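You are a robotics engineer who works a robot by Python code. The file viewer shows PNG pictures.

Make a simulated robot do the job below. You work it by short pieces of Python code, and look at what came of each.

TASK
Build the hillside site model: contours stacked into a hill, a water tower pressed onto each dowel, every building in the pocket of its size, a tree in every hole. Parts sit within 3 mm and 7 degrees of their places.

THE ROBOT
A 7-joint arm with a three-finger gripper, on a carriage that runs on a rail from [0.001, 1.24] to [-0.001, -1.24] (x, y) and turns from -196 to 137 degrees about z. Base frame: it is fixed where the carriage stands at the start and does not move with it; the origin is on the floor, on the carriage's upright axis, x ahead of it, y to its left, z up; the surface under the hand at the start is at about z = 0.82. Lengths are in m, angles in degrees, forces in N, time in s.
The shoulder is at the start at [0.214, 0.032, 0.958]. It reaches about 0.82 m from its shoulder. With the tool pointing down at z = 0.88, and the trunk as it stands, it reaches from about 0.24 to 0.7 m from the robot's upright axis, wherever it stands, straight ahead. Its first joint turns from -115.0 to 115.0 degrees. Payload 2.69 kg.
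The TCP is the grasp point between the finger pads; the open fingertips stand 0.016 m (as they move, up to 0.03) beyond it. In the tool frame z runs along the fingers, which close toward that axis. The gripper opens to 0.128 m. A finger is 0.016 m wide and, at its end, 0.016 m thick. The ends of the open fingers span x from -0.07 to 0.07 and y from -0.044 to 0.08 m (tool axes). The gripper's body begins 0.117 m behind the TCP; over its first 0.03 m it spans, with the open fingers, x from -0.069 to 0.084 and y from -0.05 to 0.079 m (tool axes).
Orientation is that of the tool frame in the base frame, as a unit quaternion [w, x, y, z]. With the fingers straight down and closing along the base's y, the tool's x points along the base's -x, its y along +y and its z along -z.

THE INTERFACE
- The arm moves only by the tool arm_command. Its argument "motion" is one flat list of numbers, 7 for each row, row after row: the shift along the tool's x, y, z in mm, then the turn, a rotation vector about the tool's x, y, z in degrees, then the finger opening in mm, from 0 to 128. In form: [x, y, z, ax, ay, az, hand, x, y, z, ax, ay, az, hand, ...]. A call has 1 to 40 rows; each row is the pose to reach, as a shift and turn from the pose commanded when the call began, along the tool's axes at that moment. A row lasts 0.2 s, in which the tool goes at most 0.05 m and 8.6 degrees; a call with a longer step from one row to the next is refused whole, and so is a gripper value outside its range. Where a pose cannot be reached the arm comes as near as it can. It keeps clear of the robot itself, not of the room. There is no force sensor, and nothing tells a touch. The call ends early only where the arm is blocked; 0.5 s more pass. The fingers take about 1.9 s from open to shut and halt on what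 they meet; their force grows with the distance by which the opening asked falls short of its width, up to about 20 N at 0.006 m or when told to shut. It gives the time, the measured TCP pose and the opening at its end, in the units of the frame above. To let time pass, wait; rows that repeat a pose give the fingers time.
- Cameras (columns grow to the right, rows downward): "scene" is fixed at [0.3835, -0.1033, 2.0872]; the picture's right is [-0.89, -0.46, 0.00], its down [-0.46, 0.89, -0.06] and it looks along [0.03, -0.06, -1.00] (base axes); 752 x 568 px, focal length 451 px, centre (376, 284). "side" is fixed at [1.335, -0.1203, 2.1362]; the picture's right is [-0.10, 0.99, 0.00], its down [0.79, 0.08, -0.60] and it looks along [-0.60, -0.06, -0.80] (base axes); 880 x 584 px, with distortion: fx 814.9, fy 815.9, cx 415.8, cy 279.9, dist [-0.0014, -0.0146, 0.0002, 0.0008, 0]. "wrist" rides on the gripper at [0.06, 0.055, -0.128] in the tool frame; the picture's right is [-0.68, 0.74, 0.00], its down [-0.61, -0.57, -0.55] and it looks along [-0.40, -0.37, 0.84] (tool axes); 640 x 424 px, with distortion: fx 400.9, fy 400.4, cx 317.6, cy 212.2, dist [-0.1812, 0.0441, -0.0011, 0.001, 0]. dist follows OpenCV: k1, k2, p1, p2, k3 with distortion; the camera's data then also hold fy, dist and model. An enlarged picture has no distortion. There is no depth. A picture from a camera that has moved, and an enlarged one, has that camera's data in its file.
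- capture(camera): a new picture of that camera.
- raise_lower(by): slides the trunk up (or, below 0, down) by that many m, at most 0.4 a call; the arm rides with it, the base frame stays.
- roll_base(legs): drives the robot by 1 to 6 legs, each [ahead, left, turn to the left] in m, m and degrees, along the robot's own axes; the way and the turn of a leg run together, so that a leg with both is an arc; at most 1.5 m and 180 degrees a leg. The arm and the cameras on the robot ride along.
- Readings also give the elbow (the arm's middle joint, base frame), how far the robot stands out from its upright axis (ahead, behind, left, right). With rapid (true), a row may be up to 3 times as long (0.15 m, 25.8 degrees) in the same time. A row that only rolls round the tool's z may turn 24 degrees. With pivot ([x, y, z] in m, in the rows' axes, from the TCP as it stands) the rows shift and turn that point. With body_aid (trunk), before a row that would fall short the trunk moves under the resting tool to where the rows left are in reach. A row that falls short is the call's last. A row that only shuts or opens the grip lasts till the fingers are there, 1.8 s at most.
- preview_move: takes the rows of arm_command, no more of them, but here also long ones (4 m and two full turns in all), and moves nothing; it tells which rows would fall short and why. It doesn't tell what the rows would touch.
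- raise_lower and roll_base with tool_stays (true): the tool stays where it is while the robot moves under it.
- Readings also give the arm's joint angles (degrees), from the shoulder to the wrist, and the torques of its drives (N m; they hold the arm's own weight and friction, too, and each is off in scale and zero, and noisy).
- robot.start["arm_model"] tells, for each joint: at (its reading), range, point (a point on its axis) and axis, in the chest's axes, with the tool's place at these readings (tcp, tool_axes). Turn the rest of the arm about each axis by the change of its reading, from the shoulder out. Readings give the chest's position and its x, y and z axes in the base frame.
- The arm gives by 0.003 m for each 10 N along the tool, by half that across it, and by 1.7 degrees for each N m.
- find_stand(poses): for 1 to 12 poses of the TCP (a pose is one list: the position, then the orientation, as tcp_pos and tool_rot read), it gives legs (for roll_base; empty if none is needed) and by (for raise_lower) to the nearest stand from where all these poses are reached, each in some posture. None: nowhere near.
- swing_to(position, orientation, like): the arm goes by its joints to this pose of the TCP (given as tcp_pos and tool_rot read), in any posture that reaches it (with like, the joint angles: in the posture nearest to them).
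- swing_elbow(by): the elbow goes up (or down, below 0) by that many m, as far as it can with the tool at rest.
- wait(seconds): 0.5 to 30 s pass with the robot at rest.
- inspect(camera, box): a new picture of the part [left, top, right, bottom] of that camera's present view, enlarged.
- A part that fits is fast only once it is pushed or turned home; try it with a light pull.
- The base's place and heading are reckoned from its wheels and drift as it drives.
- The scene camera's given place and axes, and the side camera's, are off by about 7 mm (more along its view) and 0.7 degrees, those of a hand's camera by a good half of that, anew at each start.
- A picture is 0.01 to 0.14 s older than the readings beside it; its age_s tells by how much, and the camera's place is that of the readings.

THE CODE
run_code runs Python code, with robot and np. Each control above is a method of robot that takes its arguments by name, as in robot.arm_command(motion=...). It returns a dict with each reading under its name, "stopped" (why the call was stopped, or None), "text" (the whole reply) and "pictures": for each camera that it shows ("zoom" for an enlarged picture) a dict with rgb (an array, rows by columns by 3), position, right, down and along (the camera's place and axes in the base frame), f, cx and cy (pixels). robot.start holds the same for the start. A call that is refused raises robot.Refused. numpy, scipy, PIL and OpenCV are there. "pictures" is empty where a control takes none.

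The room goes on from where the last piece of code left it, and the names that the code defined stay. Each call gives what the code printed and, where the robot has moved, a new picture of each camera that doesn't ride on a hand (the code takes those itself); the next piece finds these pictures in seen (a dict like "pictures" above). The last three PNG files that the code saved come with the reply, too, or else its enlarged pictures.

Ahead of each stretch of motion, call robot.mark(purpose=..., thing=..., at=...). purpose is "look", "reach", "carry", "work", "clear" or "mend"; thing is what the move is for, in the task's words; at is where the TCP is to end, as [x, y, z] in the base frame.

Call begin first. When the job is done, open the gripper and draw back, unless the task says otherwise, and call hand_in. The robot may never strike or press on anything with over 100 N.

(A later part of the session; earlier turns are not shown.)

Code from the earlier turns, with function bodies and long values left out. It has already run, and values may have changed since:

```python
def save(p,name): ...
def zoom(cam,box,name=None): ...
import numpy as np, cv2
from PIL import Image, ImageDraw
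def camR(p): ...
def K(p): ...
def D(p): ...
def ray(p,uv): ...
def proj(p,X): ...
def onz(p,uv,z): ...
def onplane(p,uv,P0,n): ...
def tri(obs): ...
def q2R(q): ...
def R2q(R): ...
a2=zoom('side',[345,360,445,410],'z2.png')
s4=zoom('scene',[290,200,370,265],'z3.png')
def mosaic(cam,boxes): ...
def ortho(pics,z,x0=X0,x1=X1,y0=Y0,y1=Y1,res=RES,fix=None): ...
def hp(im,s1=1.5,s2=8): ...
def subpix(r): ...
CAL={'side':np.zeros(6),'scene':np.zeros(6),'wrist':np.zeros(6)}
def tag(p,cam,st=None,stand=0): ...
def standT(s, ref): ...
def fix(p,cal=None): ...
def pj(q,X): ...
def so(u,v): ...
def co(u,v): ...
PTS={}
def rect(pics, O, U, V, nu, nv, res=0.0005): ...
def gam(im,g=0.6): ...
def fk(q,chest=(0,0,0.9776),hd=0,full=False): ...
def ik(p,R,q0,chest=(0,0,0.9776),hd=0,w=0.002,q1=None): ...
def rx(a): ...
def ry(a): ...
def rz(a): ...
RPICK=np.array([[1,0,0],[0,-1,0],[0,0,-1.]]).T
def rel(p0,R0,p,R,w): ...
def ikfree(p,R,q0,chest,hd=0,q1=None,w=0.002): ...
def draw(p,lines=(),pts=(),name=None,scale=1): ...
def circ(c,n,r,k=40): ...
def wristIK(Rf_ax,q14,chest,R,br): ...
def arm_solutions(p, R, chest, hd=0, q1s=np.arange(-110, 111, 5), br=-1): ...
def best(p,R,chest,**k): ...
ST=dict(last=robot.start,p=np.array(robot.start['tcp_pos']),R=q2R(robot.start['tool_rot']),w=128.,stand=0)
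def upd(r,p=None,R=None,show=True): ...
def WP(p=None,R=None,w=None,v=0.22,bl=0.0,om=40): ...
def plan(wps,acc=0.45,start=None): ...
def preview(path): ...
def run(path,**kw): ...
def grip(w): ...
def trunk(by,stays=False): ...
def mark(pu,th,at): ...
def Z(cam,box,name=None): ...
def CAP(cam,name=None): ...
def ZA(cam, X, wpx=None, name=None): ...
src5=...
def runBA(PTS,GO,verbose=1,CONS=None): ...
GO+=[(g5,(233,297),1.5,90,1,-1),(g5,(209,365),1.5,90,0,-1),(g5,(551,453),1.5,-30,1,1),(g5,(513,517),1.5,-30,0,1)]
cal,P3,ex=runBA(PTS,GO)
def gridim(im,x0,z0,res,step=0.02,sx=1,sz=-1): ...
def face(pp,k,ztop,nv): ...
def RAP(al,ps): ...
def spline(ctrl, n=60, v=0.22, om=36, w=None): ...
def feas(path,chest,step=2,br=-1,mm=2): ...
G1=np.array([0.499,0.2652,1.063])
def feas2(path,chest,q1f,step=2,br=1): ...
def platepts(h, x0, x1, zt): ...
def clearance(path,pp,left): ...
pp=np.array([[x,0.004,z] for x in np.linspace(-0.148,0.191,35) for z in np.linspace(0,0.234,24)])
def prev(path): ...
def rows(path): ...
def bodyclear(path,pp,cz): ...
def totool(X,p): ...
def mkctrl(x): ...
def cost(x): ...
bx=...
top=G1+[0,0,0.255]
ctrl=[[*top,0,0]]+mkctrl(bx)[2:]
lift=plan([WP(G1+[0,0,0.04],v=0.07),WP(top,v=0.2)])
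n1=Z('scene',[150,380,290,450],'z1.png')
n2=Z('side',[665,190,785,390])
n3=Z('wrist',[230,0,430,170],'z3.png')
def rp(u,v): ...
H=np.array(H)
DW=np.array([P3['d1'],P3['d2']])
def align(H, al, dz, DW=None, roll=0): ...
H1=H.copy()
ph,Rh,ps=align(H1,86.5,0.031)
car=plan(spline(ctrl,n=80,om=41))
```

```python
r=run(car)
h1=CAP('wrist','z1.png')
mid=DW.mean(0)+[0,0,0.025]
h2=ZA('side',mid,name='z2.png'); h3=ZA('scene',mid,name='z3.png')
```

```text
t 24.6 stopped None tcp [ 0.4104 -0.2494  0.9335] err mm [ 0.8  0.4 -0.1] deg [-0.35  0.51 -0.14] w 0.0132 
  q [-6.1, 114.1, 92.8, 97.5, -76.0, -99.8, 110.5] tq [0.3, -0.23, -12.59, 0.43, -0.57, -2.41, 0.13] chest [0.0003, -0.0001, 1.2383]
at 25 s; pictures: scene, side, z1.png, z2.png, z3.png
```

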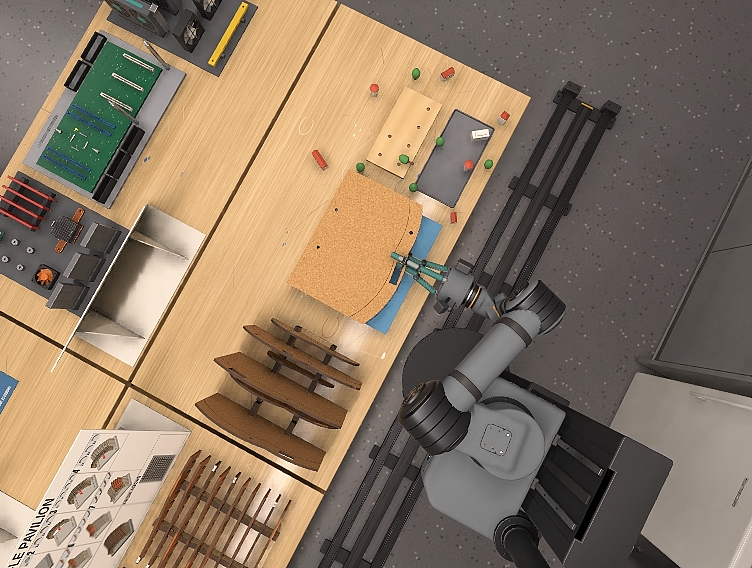

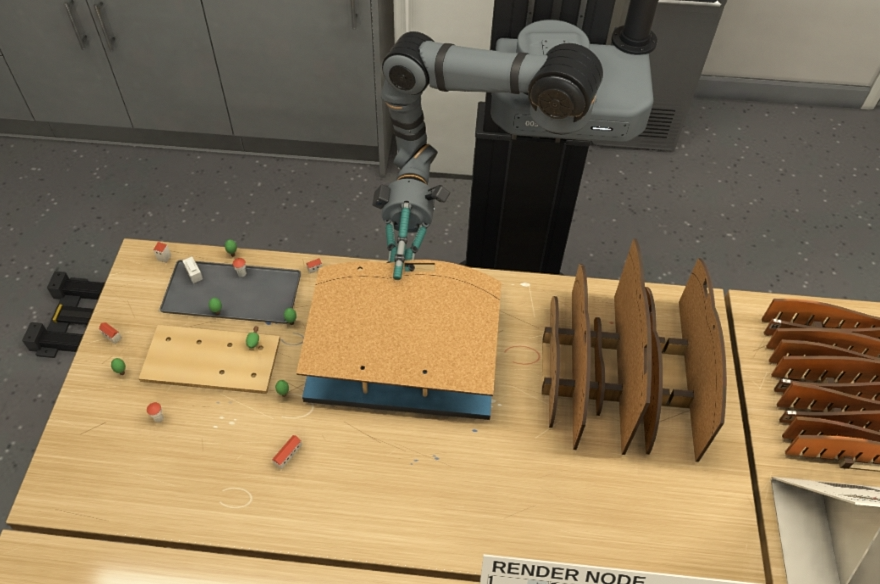

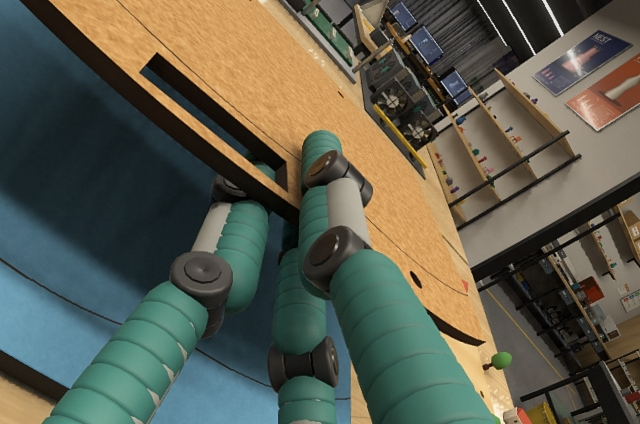

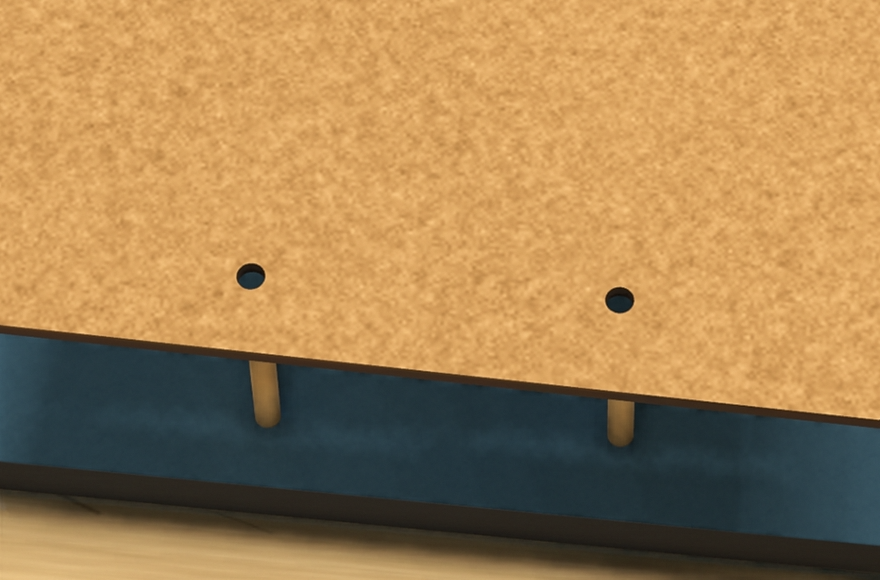

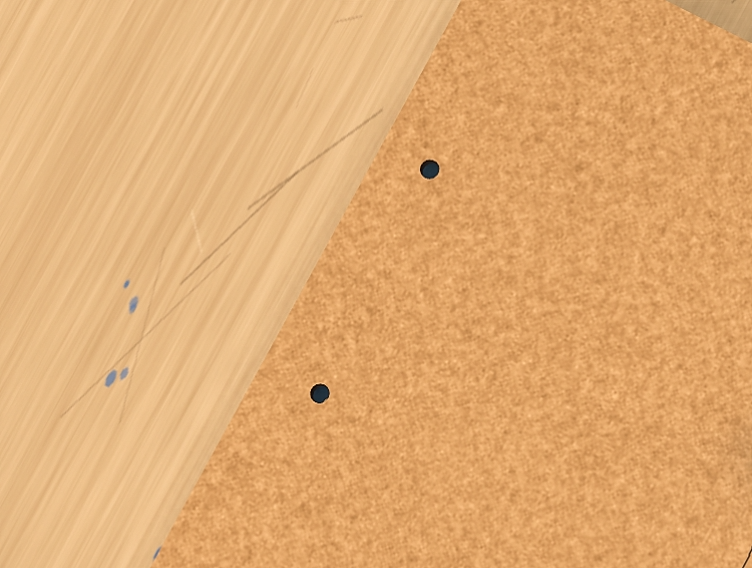

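```python
def blob(p,X,rad=0.008,dark=True,frac=0.5,ch=0):
    q=fix(p); u,v=pj(q,np.array(X))[0]; rp_=int(rad*q['f']/((np.array(X)-q['position'])@q['along']))+2
    im=np.asarray(p['rgb']).astype(float)[...,ch]; u0,v0=int(round(u))-rp_,int(round(v))-rp_
    S=im[max(v0,0):v0+2*rp_+1,max(u0,0):u0+2*rp_+1]; u0=max(u0,0);v0=max(v0,0)
    if not dark: S=255-S
    bg=np.median(np.concatenate([S[0],S[-1],S[:,0],S[:,-1]])); lo=np.percentile(S,2); th=lo+(bg-lo)*frac
    S4=cv2.resize(S,None,fx=4,fy=4,interpolation=cv2.INTER_CUBIC); M=(S4<th).astype(np.uint8)
    n,lab,stt,cen=cv2.connectedComponentsWithStats(M); k=1+np.argmax(stt[1:,4])
    cnt=max(cv2.findContours((lab==k).astype(np.uint8),cv2.RETR_EXTERNAL,cv2.CHAIN_APPROX_NONE)[0],key=len); hull=cv2.convexHull(cnt); m=cv2.moments(hull)
    el=cv2.fitEllipse(cnt)
    return np.array([(m['m10']/m['m00']+0.5)/4-0.5+u0,(m['m01']/m['m00']+0.5)/4-0.5+v0]),max(el[1])/4*((np.array(X)-q['position'])@q['along'])/q['f']
def holes(ps,Xs,rad=0.012):
    out=[]
    for X in Xs:
        bs=[blob(p,X,rad) for p in ps]; Y,e=tri([(fix(p),b_[0]) for p,b_ in zip(ps,bs)]); out.append(Y); print('hole',Y,e,'dia',[round(b_[1]*1000,2) for b_ in bs])
    return np.array(out)
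Hw=holes([h2,h3],ST['p']+H1@ST['R'].T); print((Hw-DW)*1000); print(np.array([totool(X,h2) for X in Hw])*1000)
h4=ZA('side',ST['p']-[0.05,0,0],name='z1.png'); h5=ZA('scene',ST['p']-[0.05,0,0],name='z2.png'); h6=Z('wrist',[0,200,400,424],'z3.png')
```

```text
hole [ 0.6196 -0.2864  0.924 ] [0.1, 0.1] dia [np.float64(8.32), np.float64(8.28)]
hole [ 0.6159 -0.1784  0.9231] [0.1, 0.1] dia [np.float64(8.3), np.float64(8.38)]
[[ 0.0249 -0.8953 27.3031]
 [ 1.0456 -0.8123 26.5095]]
[[-35.7169   4.9531 209.6262]
 [ 72.2433   4.4404 205.3151]]
at 25 s; pictures: z1.png, z2.png, z3.png
```

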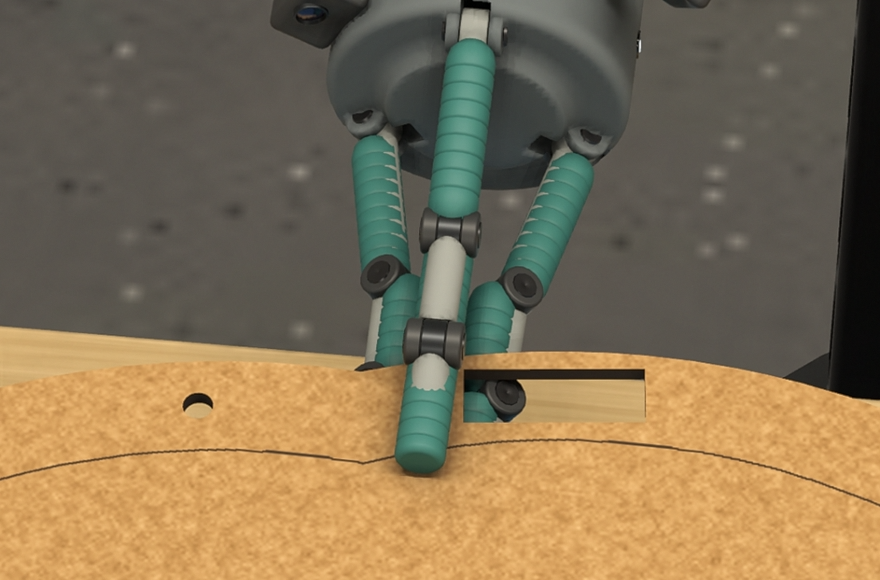

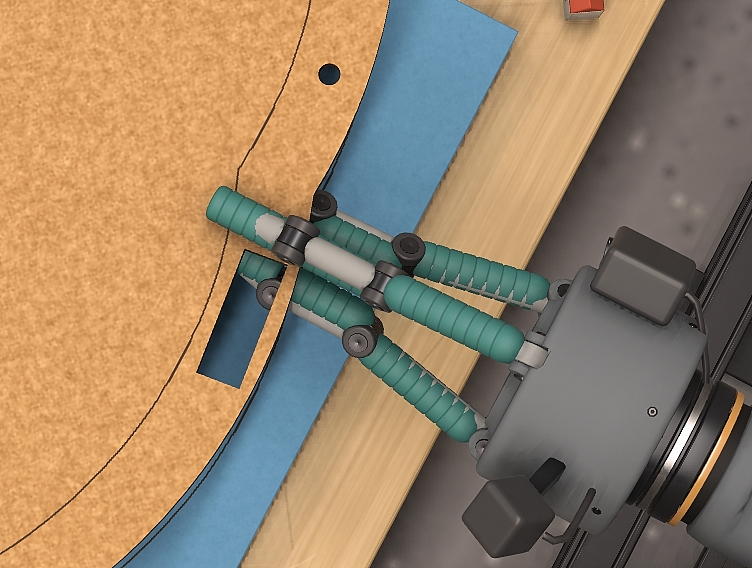

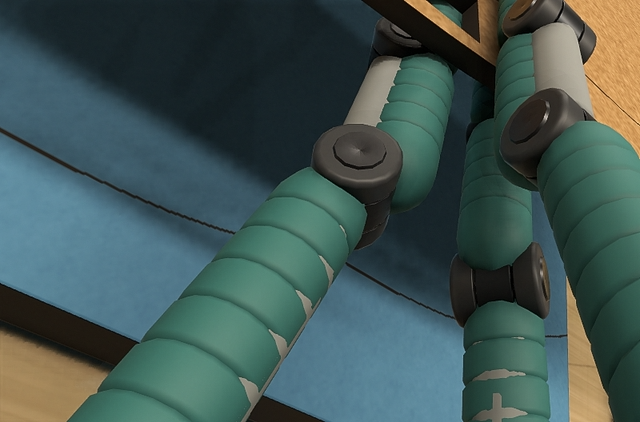

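```python
s5=src5.replace("[0.079,-0.024,0.08,-0.065,0.009,0.009]]","[0.079,-0.024,0.08,-0.065,0.009,0.009,0.012,0.0]]").replace("26+3*","28+3*").replace("29+3*","31+3*").replace("g=x[20:26]","g=x[20:28]").replace("r.x[20:26],sd[20:26]","r.x[20:28],sd[20:28]").replace("r.x[18:26]","r.x[18:28]")
s5=s5.replace("X=p['tcp']+dt+dR@p['R']@(g[2*j]*u+sd*g[4+j]*t+np.array([0,0,g[2*j+1]]))","cl=p['w']<0.02; X=p['tcp']+dt+dR@p['R']@((g[2*j]-(0.1281-p['w'])/2+cl*g[7])*u+sd*g[4+j]*t+np.array([0,0,g[2*j+1]+cl*g[6]]))")
s5=s5.replace("out.append((zt-0.82)/0.005)","out.append((zt-0.82)/0.005); out.append(g[7]/0.001)")
exec(s5); open('h5.py','w').write(s5)
GO+=[(h4,(523,285),1.5,-30,1,1),(h4,(507,397),1.5,-30,0,1),(h4,(379,274),1.5,210,1,-1),(h5,(359,341),1.5,-30,1,1),(h5,(408,247),1.5,210,1,-1),(h5,(322,205),1.5,210,0,-1),
     (h6,(359,149),2,-30,1,1),(h6,(528,122),3,90,1,-1),(h6,(541,279),3,210,1,-1)]
PTS['k1hole']=('free',[(h1,(416,279),1),(h4,(198,405.5),1),(h5,(329,74.5),1)])
PTS['k1pa']=('free',[(h1,(158,53),1),(h4,(646,422),1),(h5,(196,373),1)])
PTS['k1pb']=('free',[(h1,(139,72),1),(h4,(646,369),1),(h5,(240,388),1)])
cal,P3,ex=runBA(PTS,GO); CAL.update(cal); DW=np.array([P3['d1'],P3['d2']])
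Hw=holes([h2,h3],ST['p']+H1@ST['R'].T); print((Hw-DW)*1000); print(np.array([totool(X,h2) for X in Hw])*1000)
```

```text
spot [ 0.6672 -0.0841  0.8195]
spot2 [ 0.7272 -0.1464  0.8195]
spot3 [ 0.7347 -0.1826  0.8195]
bBL [ 0.6437 -0.3986  0.8389]
bBR [ 0.6445 -0.0585  0.8389]
bFR [ 0.3539 -0.0585  0.839 ]
bFL [ 0.3539 -0.3987  0.8389]
bcusp [ 0.4003 -0.2729  0.839 ]
bR [ 0.4174 -0.0582  0.839 ]
d1 [ 0.6203 -0.2869  0.8958]
d2 [ 0.6154 -0.1787  0.8956]
p2cornerP [0.6898 0.0946 0.9234]
p4cornerP [0.6903 0.178  1.0151]
p4cornerM [0.6902 0.1724 1.0151]
p2cuspP [0.4902 0.0952 0.9689]
p6hole [0.4265 0.2578 1.0527]
p7hole [0.5259 0.2997 1.0002]
p6nearM [0.3507 0.2587 1.0459] [-0.7  2.1] [0.4 0.3] [ 1.  -6.6]
p6farM [0.6905 0.2574 1.0539]
p6farP [0.6902 0.2636 1.0537]
p6pock [0.5074 0.2578 1.0748]
k1hole [ 0.419  -0.3208  0.9395]
k1pa [ 0.41   -0.1811  0.9388]
k1pb [ 0.3904 -0.183   0.9407]
cap wrist [-2.9 -2.4]
cap wrist [-4.9  1.5]
cap wrist [-7.7 -0.6]
cap side [1.2 3.6]
cap side [1.7 4.3]
cap side [-1.6 -4. ]
cap scene [-1.2 -3.1]
cap wrist [7.5 1.8]
cap wrist [14.2 -1.5]
cap wrist [ 7.6 -0.9]
side [-0.1037 -0.0964 -0.0692] [ 1.9408 -4.4691 -7.372 ] sd [0.0529 0.0641 0.0651] [1.6836 1.5672 1.718 ]
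scene [ 0.2627 -0.93   -0.2401] [-1.8124 -0.9573  4.8266] sd [0.0546 0.0843 0.0807] [1.7106 1.2031 1.6035]
wrist [-0.4293 -0.0689 -0.1263] [8.779  0.1054 5.1976] sd [0.0845 0.0786 0.0887] [0.3108 0.508  0.7328]
z [0.8195 0.839 ] [0.0006 0.0007] g [ 0.079  -0.0235  0.0804 -0.0657  0.0086  0.0084  0.0104 -0.0006] [0.0002 0.0008 0.0002 0.0009 0.0002 0.0002 0.0005 0.0003] cost 78.61800000870389 189
pose [0.5735 0.1431 1.0441] [ 0.08 -0.01 -0.  ] [ 0.02 -0.22 -0.62]
pose [0.5741 0.1429 1.3241] [-0.01 -0.11  0.02] [ 0.75  0.2  -0.17]
pose [0.5204 0.2638 1.1893] [ 0.   -0.1  -0.06] [-0.79 -0.15  1.05]
pose [ 0.4104 -0.2494  0.9335] [-0.01 -0.01 -0.04] [-0.    0.16  0.  ]
d1 sd [0.6903 0.5814 0.7001]
d2 sd [0.5821 0.4727 0.6811]
hole [ 0.6203 -0.2878  0.9231] [0.1, 0.1] dia [np.float64(8.34), np.float64(8.3)]
hole [ 0.6164 -0.1795  0.9222] [0.1, 0.1] dia [np.float64(8.31), np.float64(8.4)]
[[ 0.0165 -0.8874 27.3156]
 [ 1.0363 -0.805  26.5649]]
[[-37.0894   4.0934 210.3342]
 [ 71.1808   3.5616 205.8812]]
at 25 s; pictures: none, as the robot has not moved
```

```python
def tipblob(p,X):
    return blob(p,X,rad=0.0032,dark=False,frac=0.5,ch=1)
DWm=[]
for X in DW:
    bs=[tipblob(p,X) for p in (a2,s4)]; Y,e=tri([(fix(p),b_[0]) for p,b_ in zip((a2,s4),bs)]); print(Y,e,bs); DWm.append(Y)
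def correct(Hw,dz,dtilt=0,roll=True,tilt_now=4.5):
    # rigid correction of the commanded pose that takes the holes onto the dowels, top face dz above the tips
    v=Hw[1]-Hw[0]; u=DW[1]-DW[0]
    dy=np.degrees(np.arctan2(u[1],u[0])-np.arctan2(v[1],v[0]))
    dr=-np.degrees((v[2]+v[0]*np.tan(np.radians(tilt_now)))/v[1]) if roll else 0
    dR=rz(dy)@rx(dr)@ry(dtilt); c_=Hw.mean(0); tgt=DW.mean(0)+[0,0,dz]
    print('yaw',round(dy,2),'roll',round(dr,2),'shift',np.round((tgt-c_)*1000,2))
    return tgt+dR@(ST['p']-c_),dR@ST['R']
p_,R_=correct(Hw,0.004,dtilt=-0.5)
r=run(plan([WP(p_+[0,0,0.008],R_,v=0.04,bl=0.004),WP(p_,v=0.02)]))
mid=DW.mean(0); h2=ZA('side',mid,name='z2.png'); h3=ZA('scene',mid,name='z3.png')
def crop(p,X,r_=30,s=6):
    u,v=pj(fix(p),np.array(X))[0]; im=Image.fromarray(np.asarray(p['rgb']).astype(np.uint8))
    return np.array(im.transform((2*r_*s,2*r_*s),Image.AFFINE,(1/s,0,u+0.5-r_,0,1/s,v+0.5-r_),Image.BICUBIC))
def dowelview(ps,name='z1.png'):
    Image.fromarray(np.vstack([np.hstack([gam(crop(p,X,28,6),0.7) for X in DW]) for p in ps])).save(name)
dowelview([h2,h3])
```

```text
[ 0.6203 -0.2869  0.8957] [0.0, 0.0] [(array([166.1852, 208.5597]), np.float64(0.003983062806825742)), (array([439.4704, 109.1102]), np.float64(0.003829370973730143))]
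[ 0.6156 -0.1787  0.8959] [0.0, 0.0] [(array([706.0062, 236.8309]), np.float64(0.003907036007938018)), (array([285.663 , 427.8623]), np.float64(0.0035528578269067084))]
yaw 0.54 roll 0.63 shift [ -0.53   0.85 -22.94]
t 26.1 stopped None tcp [ 0.409  -0.2506  0.9075] err mm [-0.2  0.4 -1.2] deg [-0.05 -0.14  0.1 ] w 0.0132 
  q [-1.9, 110.6, 99.0, 90.8, -77.0, -101.1, 112.4] tq [-0.18, 0.24, -12.8, 0.81, -0.41, -2.18, 0.08] chest [0.0002, -0.0001, 1.2383]
at 26 s; pictures: scene, side, z2.png, z3.png, z1.png
```

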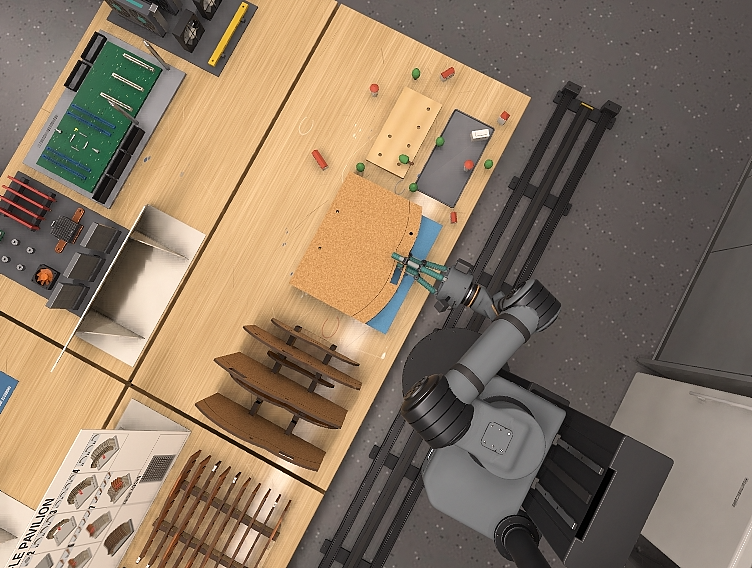

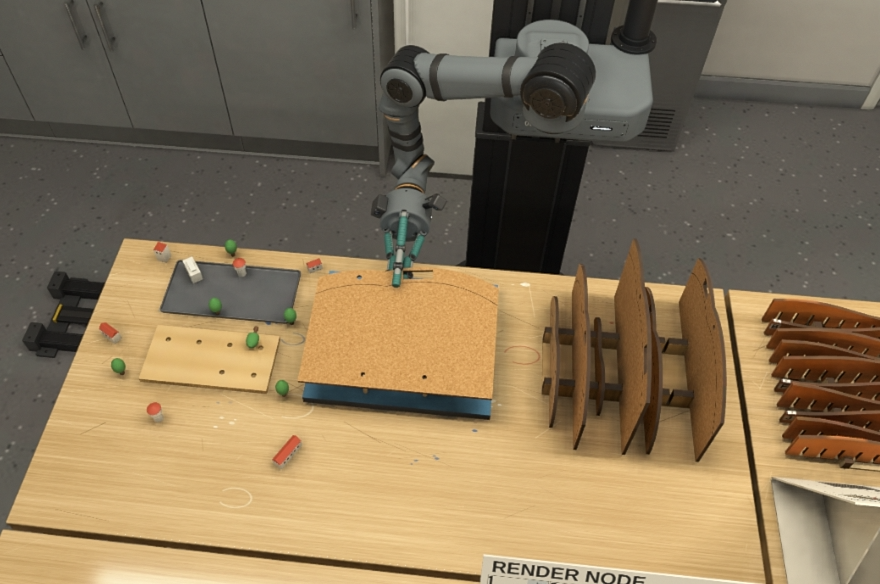

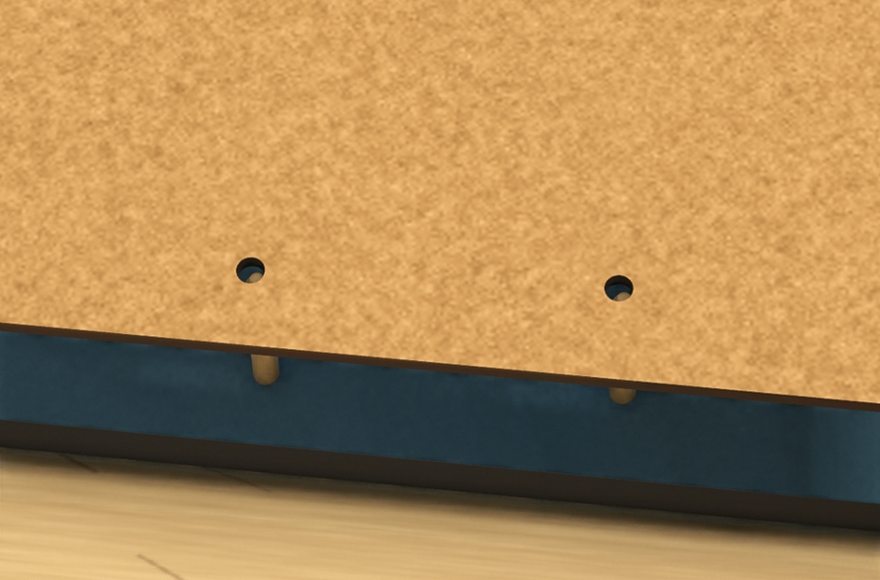

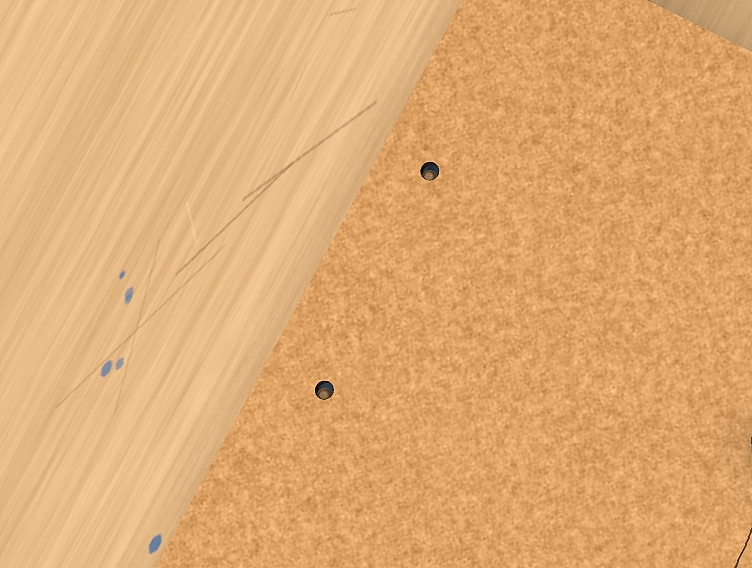

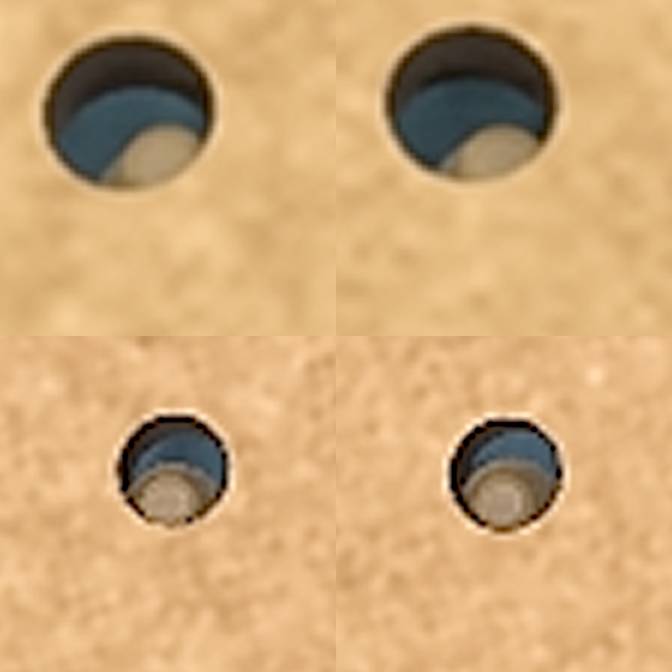

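```python
Hw=holes([h2,h3],DW+[0,0,0.004]); print((Hw-DW)*1000); print(np.array([totool(X,h2) for X in Hw])*1000)
```

```text
hole [ 0.6201 -0.2886  0.9008] [0.0, 0.0] dia [np.float64(8.56), np.float64(8.2)]
hole [ 0.6152 -0.1803  0.9015] [0.0, 0.0] dia [np.float64(8.56), np.float64(8.4)]
[[-0.1267 -1.7044  4.9945]
 [-0.197  -1.6689  5.8253]]
[[-39.688    4.2158 210.8953]
 [ 68.5924   3.598  206.8171]]
at 26 s; pictures: none, as the robot has not moved
```

```python
p0=ST['p'].copy(); R0=ST['R']
p1=p0+[0.0002,0.0017,-0.002]
p2=np.array([p1[0],p1[1],0.8655])
r=run(plan([WP(p1,v=0.01,bl=0.001),WP(p1-[0,0,0.008],v=0.015,bl=0.003),WP(p2,v=0.035)]))
h2=ZA('side',DW.mean(0)-[0,0,0.03],name='z2.png'); h4=ZA('side',ST['p']-[0.05,0,0],name='z1.png'); h1=CAP('wrist','z3.png')
```

```text
t 28.5 stopped None tcp [ 0.4095 -0.2492  0.865 ] err mm [ 0.1  0.1 -0.5] deg [-0.17 -0.14 -0.01] w 0.0132 
  q [3.1, 106.6, 108.2, 81.3, -78.0, -101.0, 112.8] tq [-0.64, 0.36, -11.83, 0.99, -0.39, -2.09, 0.06] chest [0.0002, -0.0, 1.2383]
at 29 s; pictures: scene, side, z2.png, z1.png, z3.png
```

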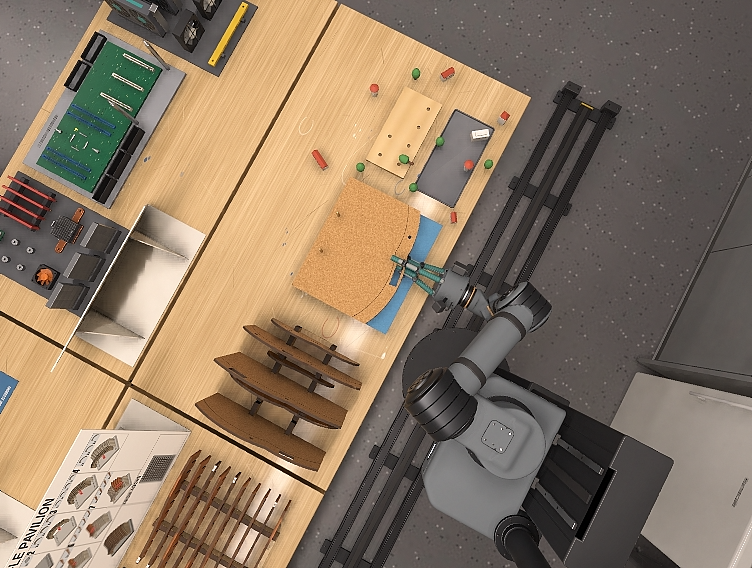

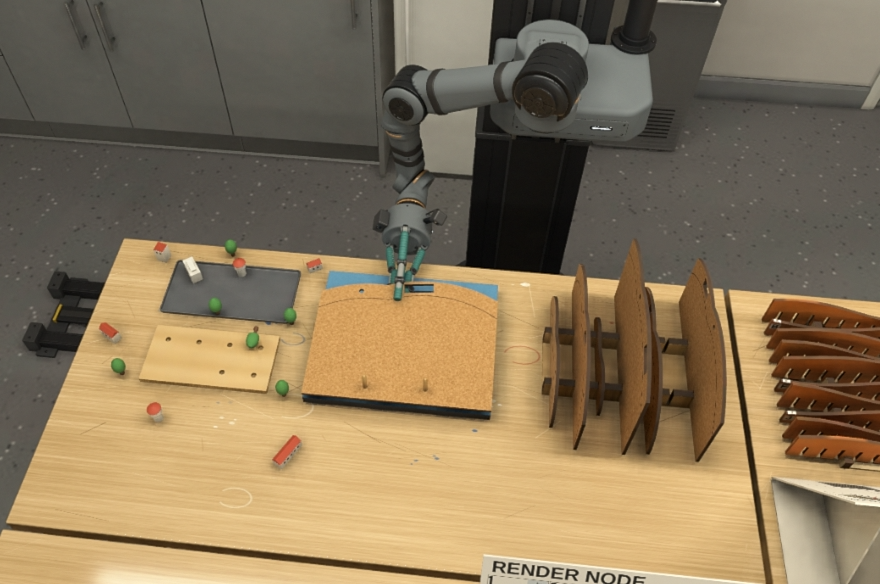

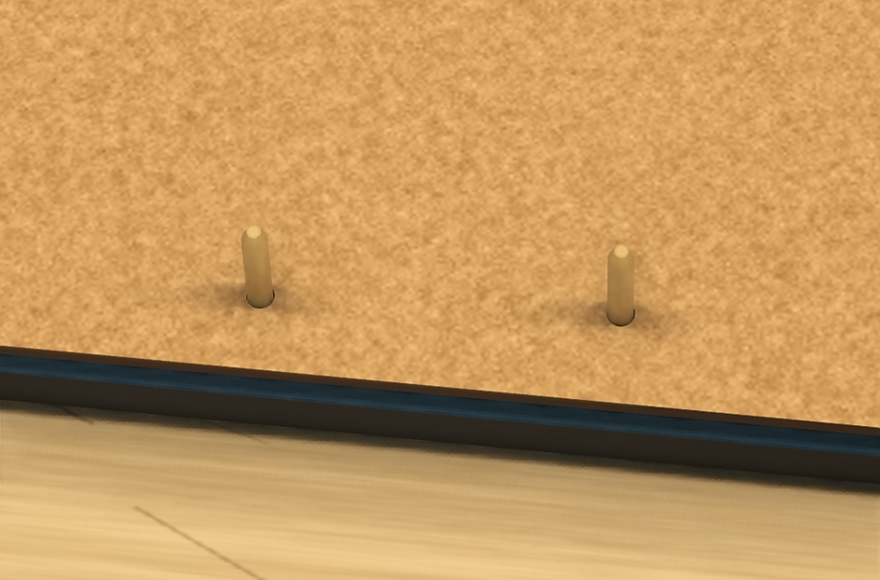

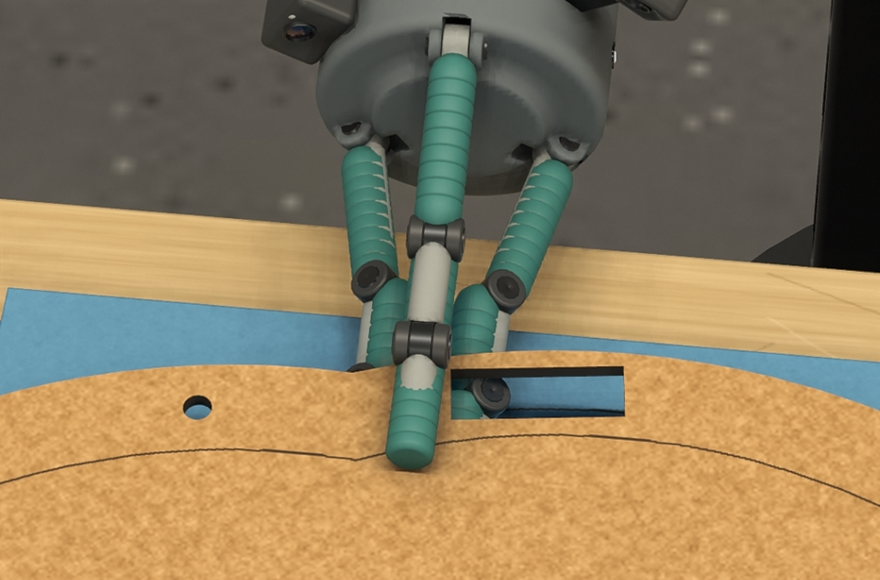

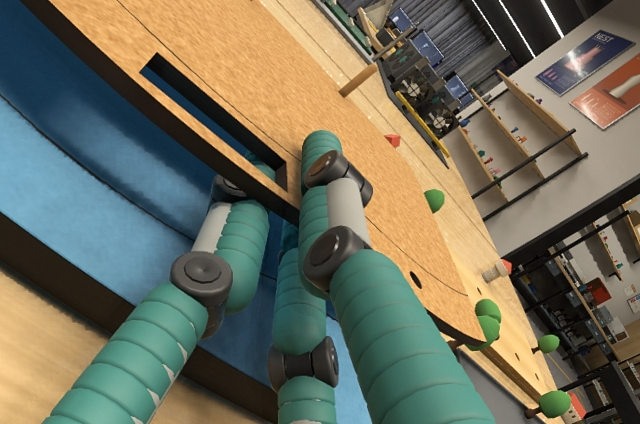

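```python
for cy in (0,0.1):
  for nm,y,zt,lift,dzs in (('s4',0.18,1.045,0.185,(0.13,0.16,0.2,0.26)),('s7',0.306,1.01,0.185,(0.13,0.16,0.2))):
    for dz in dzs:
        o=[]
        for l in np.linspace(0,lift,5):
            s=[q[0] for m,q in arm_solutions(np.array([0.523,y,zt+l]),RPICK,(0,cy,0.9776+dz),br=1) if m>5 and q[6]>0]
            o.append((int(s[0]),int(s[-1])) if s else None)
        print(cy,nm,dz,o)
p0=ST['p'].copy()
mark('clear','largest contour',[0.40,-0.249,1.16])
r=grip(19)
r=run(plan([WP(p0+[-0.058,0,0],v=0.04,bl=0.008),WP(p0+[-0.055,0,0.06],v=0.15,bl=0.03),WP([0.44,-0.25,1.17],RAP(62,90),w=40,v=0.22)]))
c1=ZA('side',[0.5,-0.228,0.845],260,name='z1.png'); c2=ZA('scene',[0.5,-0.228,0.845],230,name='z2.png')
```

```text
0 s4 0.13 [(-95, -45), (-85, -35), (-75, 30), (-55, 10), None]
0 s4 0.16 [(-95, -55), (-90, -45), (-80, 40), (-70, 25), (-45, 0)]
0 s4 0.2 [(-100, -65), (-95, -55), (-90, -40), (-80, -30), (-65, 25)]
0 s4 0.26 [(-105, -75), (-105, -65), (-100, -55), (-90, -45), (-80, -30)]
0 s7 0.13 [(-90, -85), (-80, -75), (-70, -60), (-55, -15), None]
0 s7 0.16 [(-95, -90), (-85, -80), (-80, -70), (-65, -50), (-40, -25)]
0 s7 0.2 [None, (-95, -90), (-85, -80), (-75, -65), (-65, -50)]
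0.1 s4 0.13 [(-90, -15), (-80, 60), (-70, 50), (-55, 35), None]
0.1 s4 0.16 [(-95, -20), (-90, 70), (-80, 60), (-65, 45), (-45, 25)]
0.1 s4 0.2 [(-100, -25), (-95, -20), (-85, -10), (-75, 55), (-65, 45)]
0.1 s4 0.26 [(-105, -35), (-100, -30), (-95, -20), (-90, -10), (-80, 60)]
0.1 s7 0.13 [(-95, -65), (-90, -50), (-80, 35), (-70, 20), (-45, -5)]
0.1 s7 0.16 [(-100, -70), (-95, -60), (-85, -50), (-75, -35), (-60, 15)]
0.1 s7 0.2 [(-105, -80), (-100, -70), (-95, -60), (-85, -45), (-75, -30)]
t 29.1 stopped None tcp [ 0.4102 -0.2495  0.8651] err mm [ 0.8 -0.2 -0.4] deg [-0.11  0.03 -0.07] w 0.019 
  q [2.8, 106.8, 107.9, 81.7, -78.0, -100.8, 112.6] tq [0.16, -0.39, -11.25, 0.43, -0.44, -2.03, 0.08] chest [0.0002, -0.0, 1.2383]
t 33.1 stopped None tcp [ 0.4397 -0.2501  1.1699] err mm [-0.3 -0.1 -0.1] deg [-0.22  0.02  0.06] w 0.0401 
  q [-14.0, 107.8, 23.3, 127.8, -85.0, -79.7, 144.0] tq [0.2, -0.2, -10.2, -3.59, 0.78, -0.99, 0.0] chest [-0.0002, -0.0004, 1.2397]
at 33 s; pictures: scene, side, z1.png, z2.png
```

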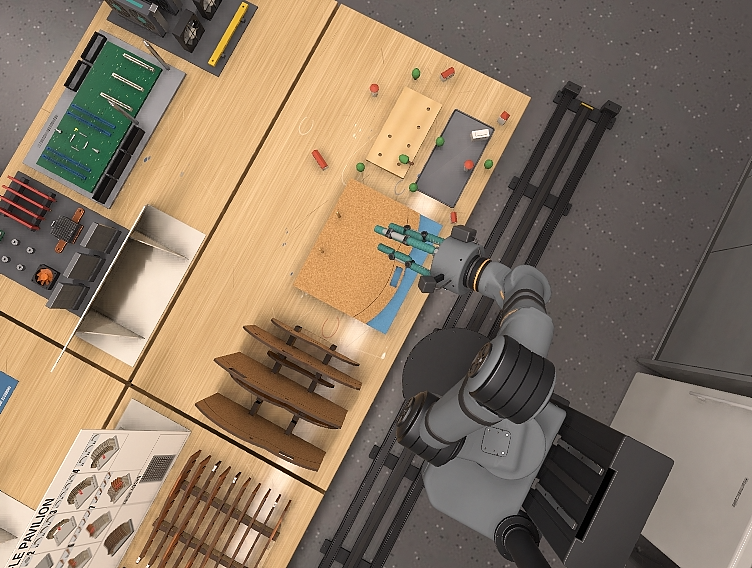

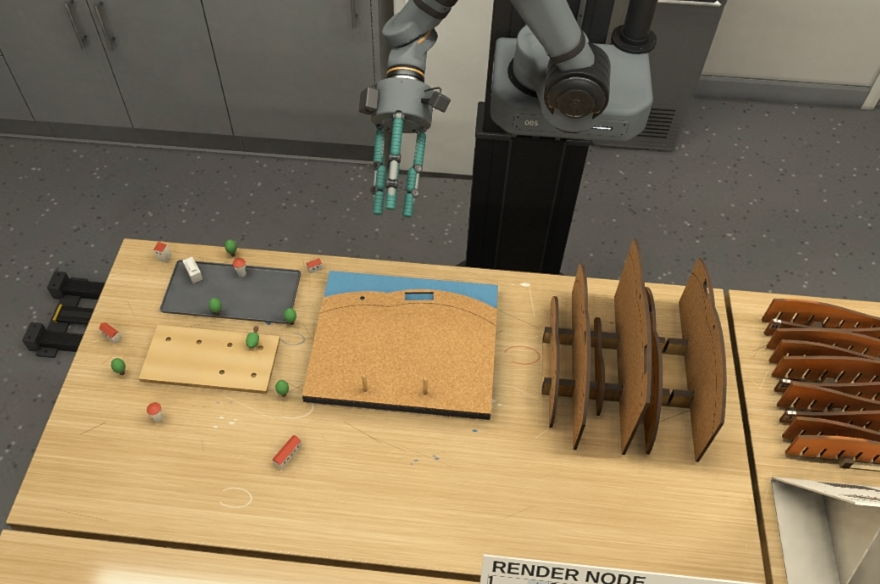

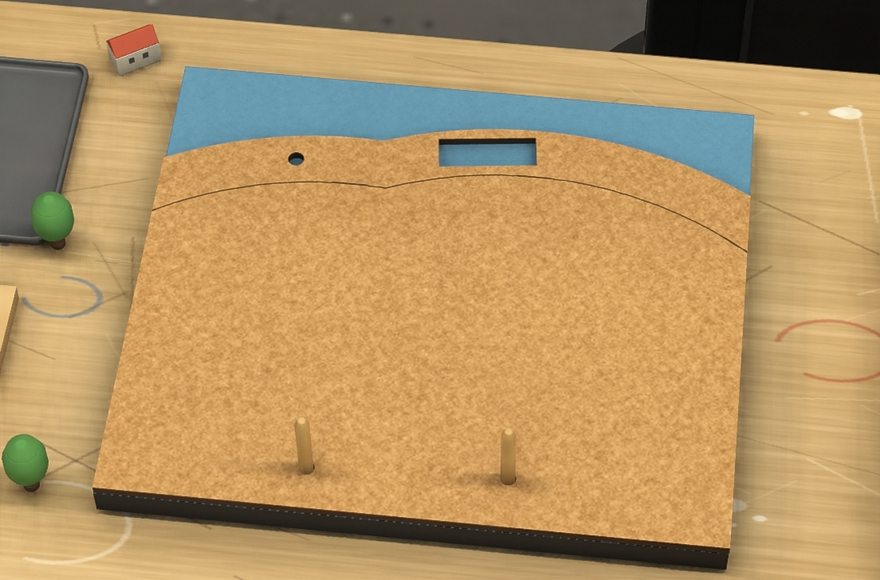

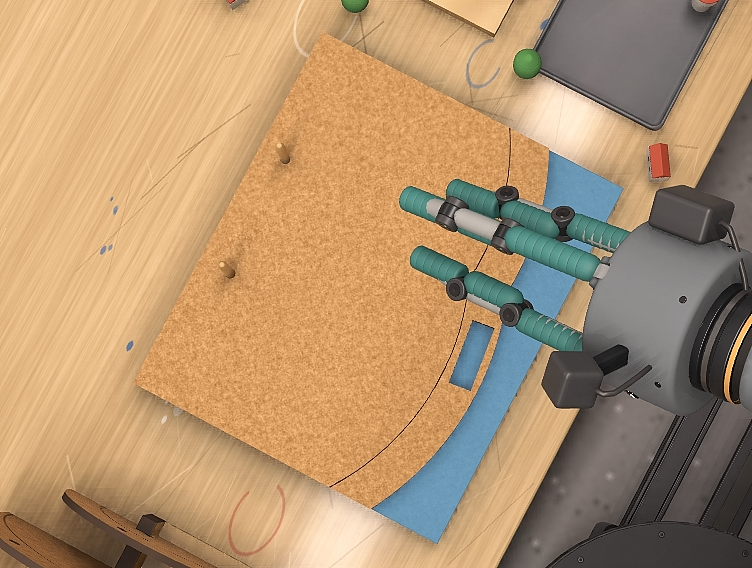

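```python
ch2=(0,0.12,1.2397); pre=np.array([0.523,0.1795,1.19])
sol=arm_solutions(pre,RPICK,ch2,br=1,q1s=range(-90,30,10))
for m,q in sol: print(round(m),np.round(q))
qa=np.array(ST['last']['joint angles']); qb=[q for m,q in sol if q[0]==-50][0]
for s in np.linspace(0,1,9):
    p,R=fk(qa*(1-s)+qb*s,ch2); print(np.round(p,3),np.round(R[:,2],2))
G2=np.array([0.523,0.1795,1.042])
def carry_ctrl(G,lift,hov,al,ps=90,mid=None):
    top=G+[0,0,lift]
    return [[*(top-[0,0,0.025]),0,0],[*(top+[0,0,0.012]),0,0],[0.52,G[1]*0.7-0.05,top[2]+0.008,0,35],[0.53,G[1]*0.25-0.12,top[2]-0.02,12,90],[0.54,-0.21,(top[2]+hov[2])/2+0.04,50,105],[hov[0]+0.03,hov[1],hov[2]+0.07,al-4,ps+3],[*(hov+[0,0,0.025]),al,ps],[*hov,al,ps]]
hov2=np.array([0.43,-0.226,0.93])
pth=plan([WP(G2+[0,0,0.04],v=0.08),WP(G2+[0,0,0.155])]+spline(carry_ctrl(G2,0.18,hov2,86)),start=(G2,RPICK,0))
feas2(pth,(0,0.12,1.15),lambda s:-50+70*s)
```

```text
32 [-80.  92.  40.  50. -35. 109. 133.]
35 [-70.  82.  32.  65. -31. 100. 137.]
31 [-60.  71.  26.  76. -28.  94. 141.]
28 [-50.  60.  20.  85. -26.  89. 144.]
24 [-40.  47.  16.  92. -25.  86. 148.]
20 [-30.  33.  12.  97. -24.  84. 152.]
15 [-20.  19.  10. 100. -24.  83. 157.]
10 [-10.   4.   9. 101. -24.  83. 162.]
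5 [  0. -11.   9. 101. -24.  83. 167.]
0 [ 10. -26.  11.  99. -24.  83. 172.]
-3 [ 20. -40.  14.  95. -25.  85. 175.]
[ 0.44 -0.13  1.17] [ 0.88  0.   -0.47]
[ 0.469 -0.2    1.164] [ 0.8  -0.24 -0.55]
[ 0.492 -0.247  1.173] [ 0.69 -0.43 -0.58]
[ 0.511 -0.263  1.187] [ 0.56 -0.57 -0.6 ]
[ 0.526 -0.244  1.196] [ 0.43 -0.63 -0.65]
[ 0.539 -0.189  1.193] [ 0.31 -0.6  -0.73]
[ 0.547 -0.096  1.184] [ 0.21 -0.48 -0.85]
[0.545 0.03  1.179] [ 0.12 -0.28 -0.95]
[0.523 0.18  1.19 ] [ 0. -0. -1.]
0 [0.523 0.18  1.051] wrist [0.52 0.18 1.33] q1 -95.0 80.0 m 23 [-50.  60.  22.  94. -21.  75. 149.]
2 [0.523 0.18  1.083] wrist [0.52 0.18 1.36] q1 -90.0 75.0 m 24 [-45.  53.  19.  92. -24.  82. 148.]
4 [0.523 0.18  1.151] wrist [0.52 0.18 1.43] q1 -75.0 60.0 m 31 [-40.  47.  15.  80. -32. 102. 141.]
6 [0.523 0.164 1.222] wrist [0.52 0.16 1.5 ] q1 -55.0 45.0 m 34 [-35.  43.  17.  59. -47. 130. 120.]
8 [0.522 0.122 1.229] wrist [0.52 0.13 1.51] q1 -50.0 45.0 m 32 [-30.  43.  17.  58. -49. 132.  99.]
10 [0.522 0.081 1.227] wrist [0.52 0.09 1.51] q1 -45.0 55.0 m 34 [-25.  42.  16.  60. -47. 128.  83.]
12 [0.523 0.041 1.222] wrist [0.51 0.05 1.5 ] q1 -45.0 60.0 m 32 [-20.  42.  14.  64. -43. 121.  68.]
14 [ 0.525 -0.     1.214] wrist [0.5  0.02 1.49] q1 -45.0 75.0 m 30 [-15.  42.  12.  70. -36. 111.  55.]
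16 [ 0.528 -0.043  1.203] wrist [ 0.47 -0.03  1.48] q1 -45.0 85.0 m 30 [-15.  51.  12.  74. -27. 100.  38.]
18 [ 0.531 -0.09   1.185] wrist [ 0.44 -0.09  1.45] q1 -50.0 105.0 m 29 [-10.  56.  11.  82. -11.  87.  19.]
20 [ 0.533 -0.138  1.158] wrist [ 0.39 -0.15  1.4 ] q1 -50.0 105.0 m 31 [-5. 64. 13. 91.  9. 77. -7.]
22 [ 0.529 -0.18   1.123] wrist [ 0.33 -0.21  1.32] q1 -50.0 105.0 m 39 [  0.  71.  21.  99.  30.  75. -37.]
24 [ 0.511 -0.208  1.08 ] wrist [ 0.28 -0.25  1.22] q1 -55.0 105.0 m 40 [  5.  76.  31. 107.  45.  80. -67.]
26 [ 0.481 -0.221  1.03 ] wrist [ 0.21 -0.25  1.11] q1 -45.0 105.0 m 33 [ 10.  80.  47. 114.  52.  90. -97.]
28 [ 0.439 -0.226  0.964] wrist [ 0.16 -0.23  0.99] q1 -40.0 105.0 m 35 [  15.   84.   68.  112.   48.  102. -122.]
30 [ 0.43  -0.226  0.93 ] wrist [ 0.15 -0.23  0.95] q1 -35.0 105.0 m 37 [  20.   81.   76.  110.   48.  102. -128.]
at 33 s; pictures: none, as the robot has not moved
```

```python
mark('reach','second contour',G2)
r=robot.roll_base(legs=[[0,0.12,0]]); upd(r); print(r['robot x, y, heading'])
ST['stand']=1
r=robot.swing_to(position=list(pre),orientation=R2q(RPICK),like=[-50,60,20,85,-26,89,144]); upd(r,pre,RPICK)
if not r['stopped']:
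    r=trunk(-0.085)
    k1=CAP('wrist','z1.png'); k2=ZA('side',ST['p']+[0,0,0.02],150,'z2.png')
```

```text
t 34.9 stopped None tcp [ 0.4408 -0.131   1.1697] err mm [0. 0. 0.] deg [0. 0. 0.] w 0.0401 
  q [-14.2, 108.0, 23.3, 128.1, -84.7, -79.6, 143.8] tq [0.17, -0.13, -10.03, -3.65, 0.78, -1.0, 0.08] chest [-0.0004, 0.1189, 1.2382]
[-0.0021, 0.1163, 0.2]
t 39.2 stopped None tcp [0.5227 0.1787 1.1901] err mm [-0.3 -0.8  0.1] deg [ 0.    0.11 -0.11] w 0.0401 
  q [-49.5, 58.7, 20.2, 84.3, -26.7, 90.1, 144.2] tq [0.14, 0.14, -11.71, -5.75, 0.05, 0.04, -0.01] chest [-0.0006, 0.1192, 1.2368]
t 40.8 stopped None tcp [0.5233 0.1796 1.1053] err mm [0.3 0.1 0.3] deg [ 0.    0.   -0.11] w 0.0401 
  q [-50.6, 60.1, 20.8, 83.7, -26.7, 90.1, 144.0] tq [-0.78, 0.48, -11.75, -5.35, 0.07, -0.06, 0.07] chest [-0.0002, 0.1209, 1.1542]
at 41 s; pictures: scene, side, z1.png, z2.png
```

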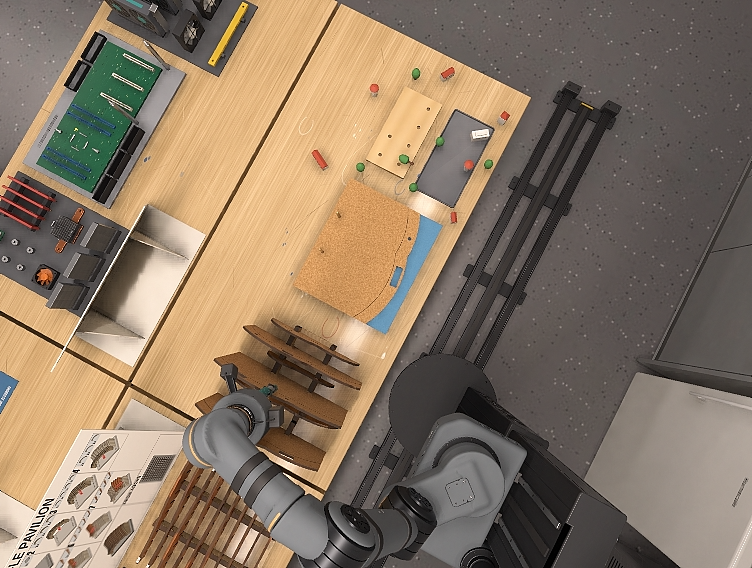

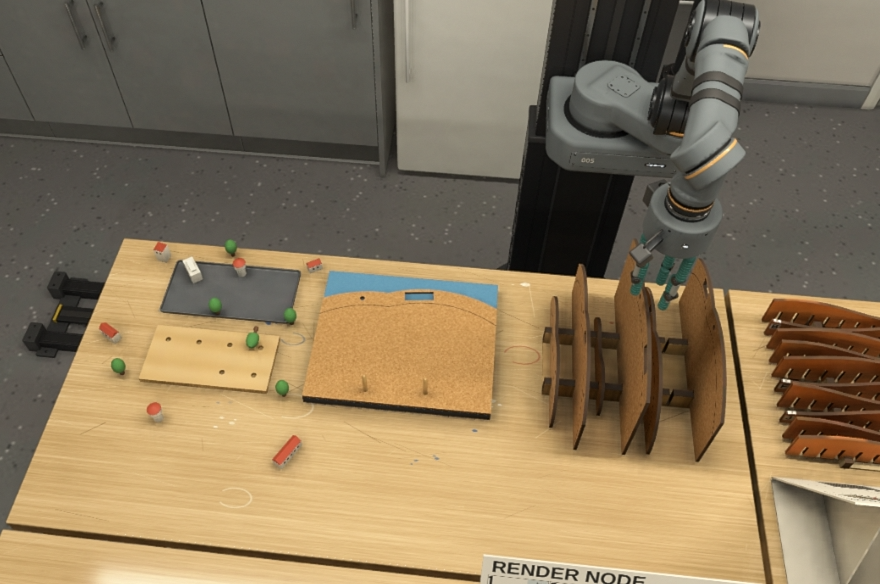

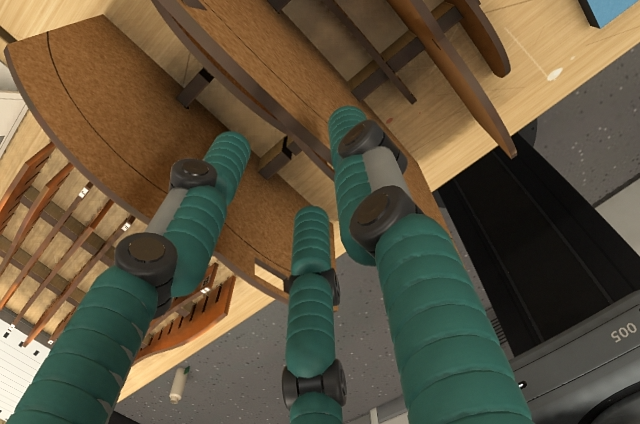

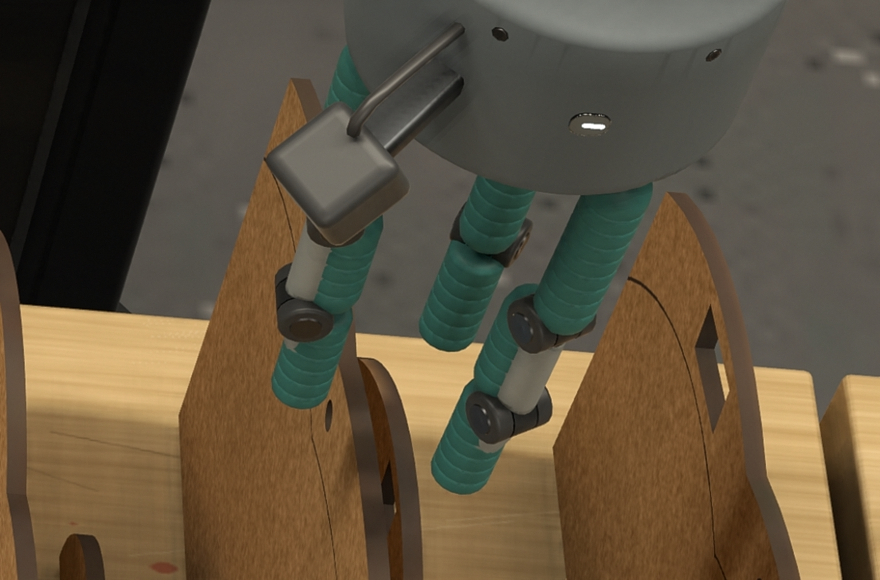

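```python
GG=ex[2:]
def ztip(w):  # finger advance relative to the open state (m), arc model
    r=(0.1281-w)/2; L=0.075; r0=0.0436
    return np.sqrt(L*L-(r0-r)**2)-np.sqrt(L*L-r0*r0)
def cap(p,ph,j,sd):
    ph=np.radians(ph); u=np.array([np.cos(ph),np.sin(ph),0]); t=np.array([-np.sin(ph),np.cos(ph),0])
    return p['tcp']+p['R']@((GG[2*j]-(0.1281-p['w'])/2)*u+sd*GG[4+j]*t+np.array([0,0,GG[2*j+1]+ztip(p['w'])]))
print([round(ztip(w)*1000,1) for w in (0.0132,0.02,0.04,0.06)])
for uv,a_ in [((305,324),(90,0,-1)),((524,325),(-30,1,1)),((484,417),(-30,0,1))]:
    X=cap(k2,*a_); print((onz(fix(k2),uv,X[2])-X)*1000)
print(prev(plan([WP(G2)])+pth+plan([WP(hov2-[0,0,0.06])],start=(hov2,RAP(86,90),0))))
pp2=np.array([[x,0.004,z] for x in np.linspace(-0.172,0.167,35) for z in np.linspace(0,0.214,24)])
print([(c_[0],float(c_[1])) for c_ in clearance(pth,pp2,[1,2,3,5,7])])
```

```text
[np.float64(12.7), np.float64(13.2), np.float64(14.0), np.float64(13.4)]
[-1.722   0.7312  0.    ]
[-1.475   0.7471  0.    ]
[-1.3441  1.6436  0.    ]
every row is in reach
[(38, 0.837), (38, 0.853), (38, 0.869), (38, 0.895), (40, 0.937), (46, 0.981), (52, 1.008), (25, 1.014), (25, 1.015), (25, 1.015), (23, 1.013), (21, 1.011), (18, 1.008), (15, 1.005), (12, 1.002), (8, 0.998), (4, 0.994), (0, 0.989), (16, 0.985), (33, 0.98), (50, 0.977), (55, 0.975), (61, 0.974), (68, 0.974), (76, 0.973), (84, 0.973), (92, 0.97), (100, 0.964), (105, 0.948), (106, 0.928), (106, 0.919)]
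at 41 s; pictures: scene, side
```

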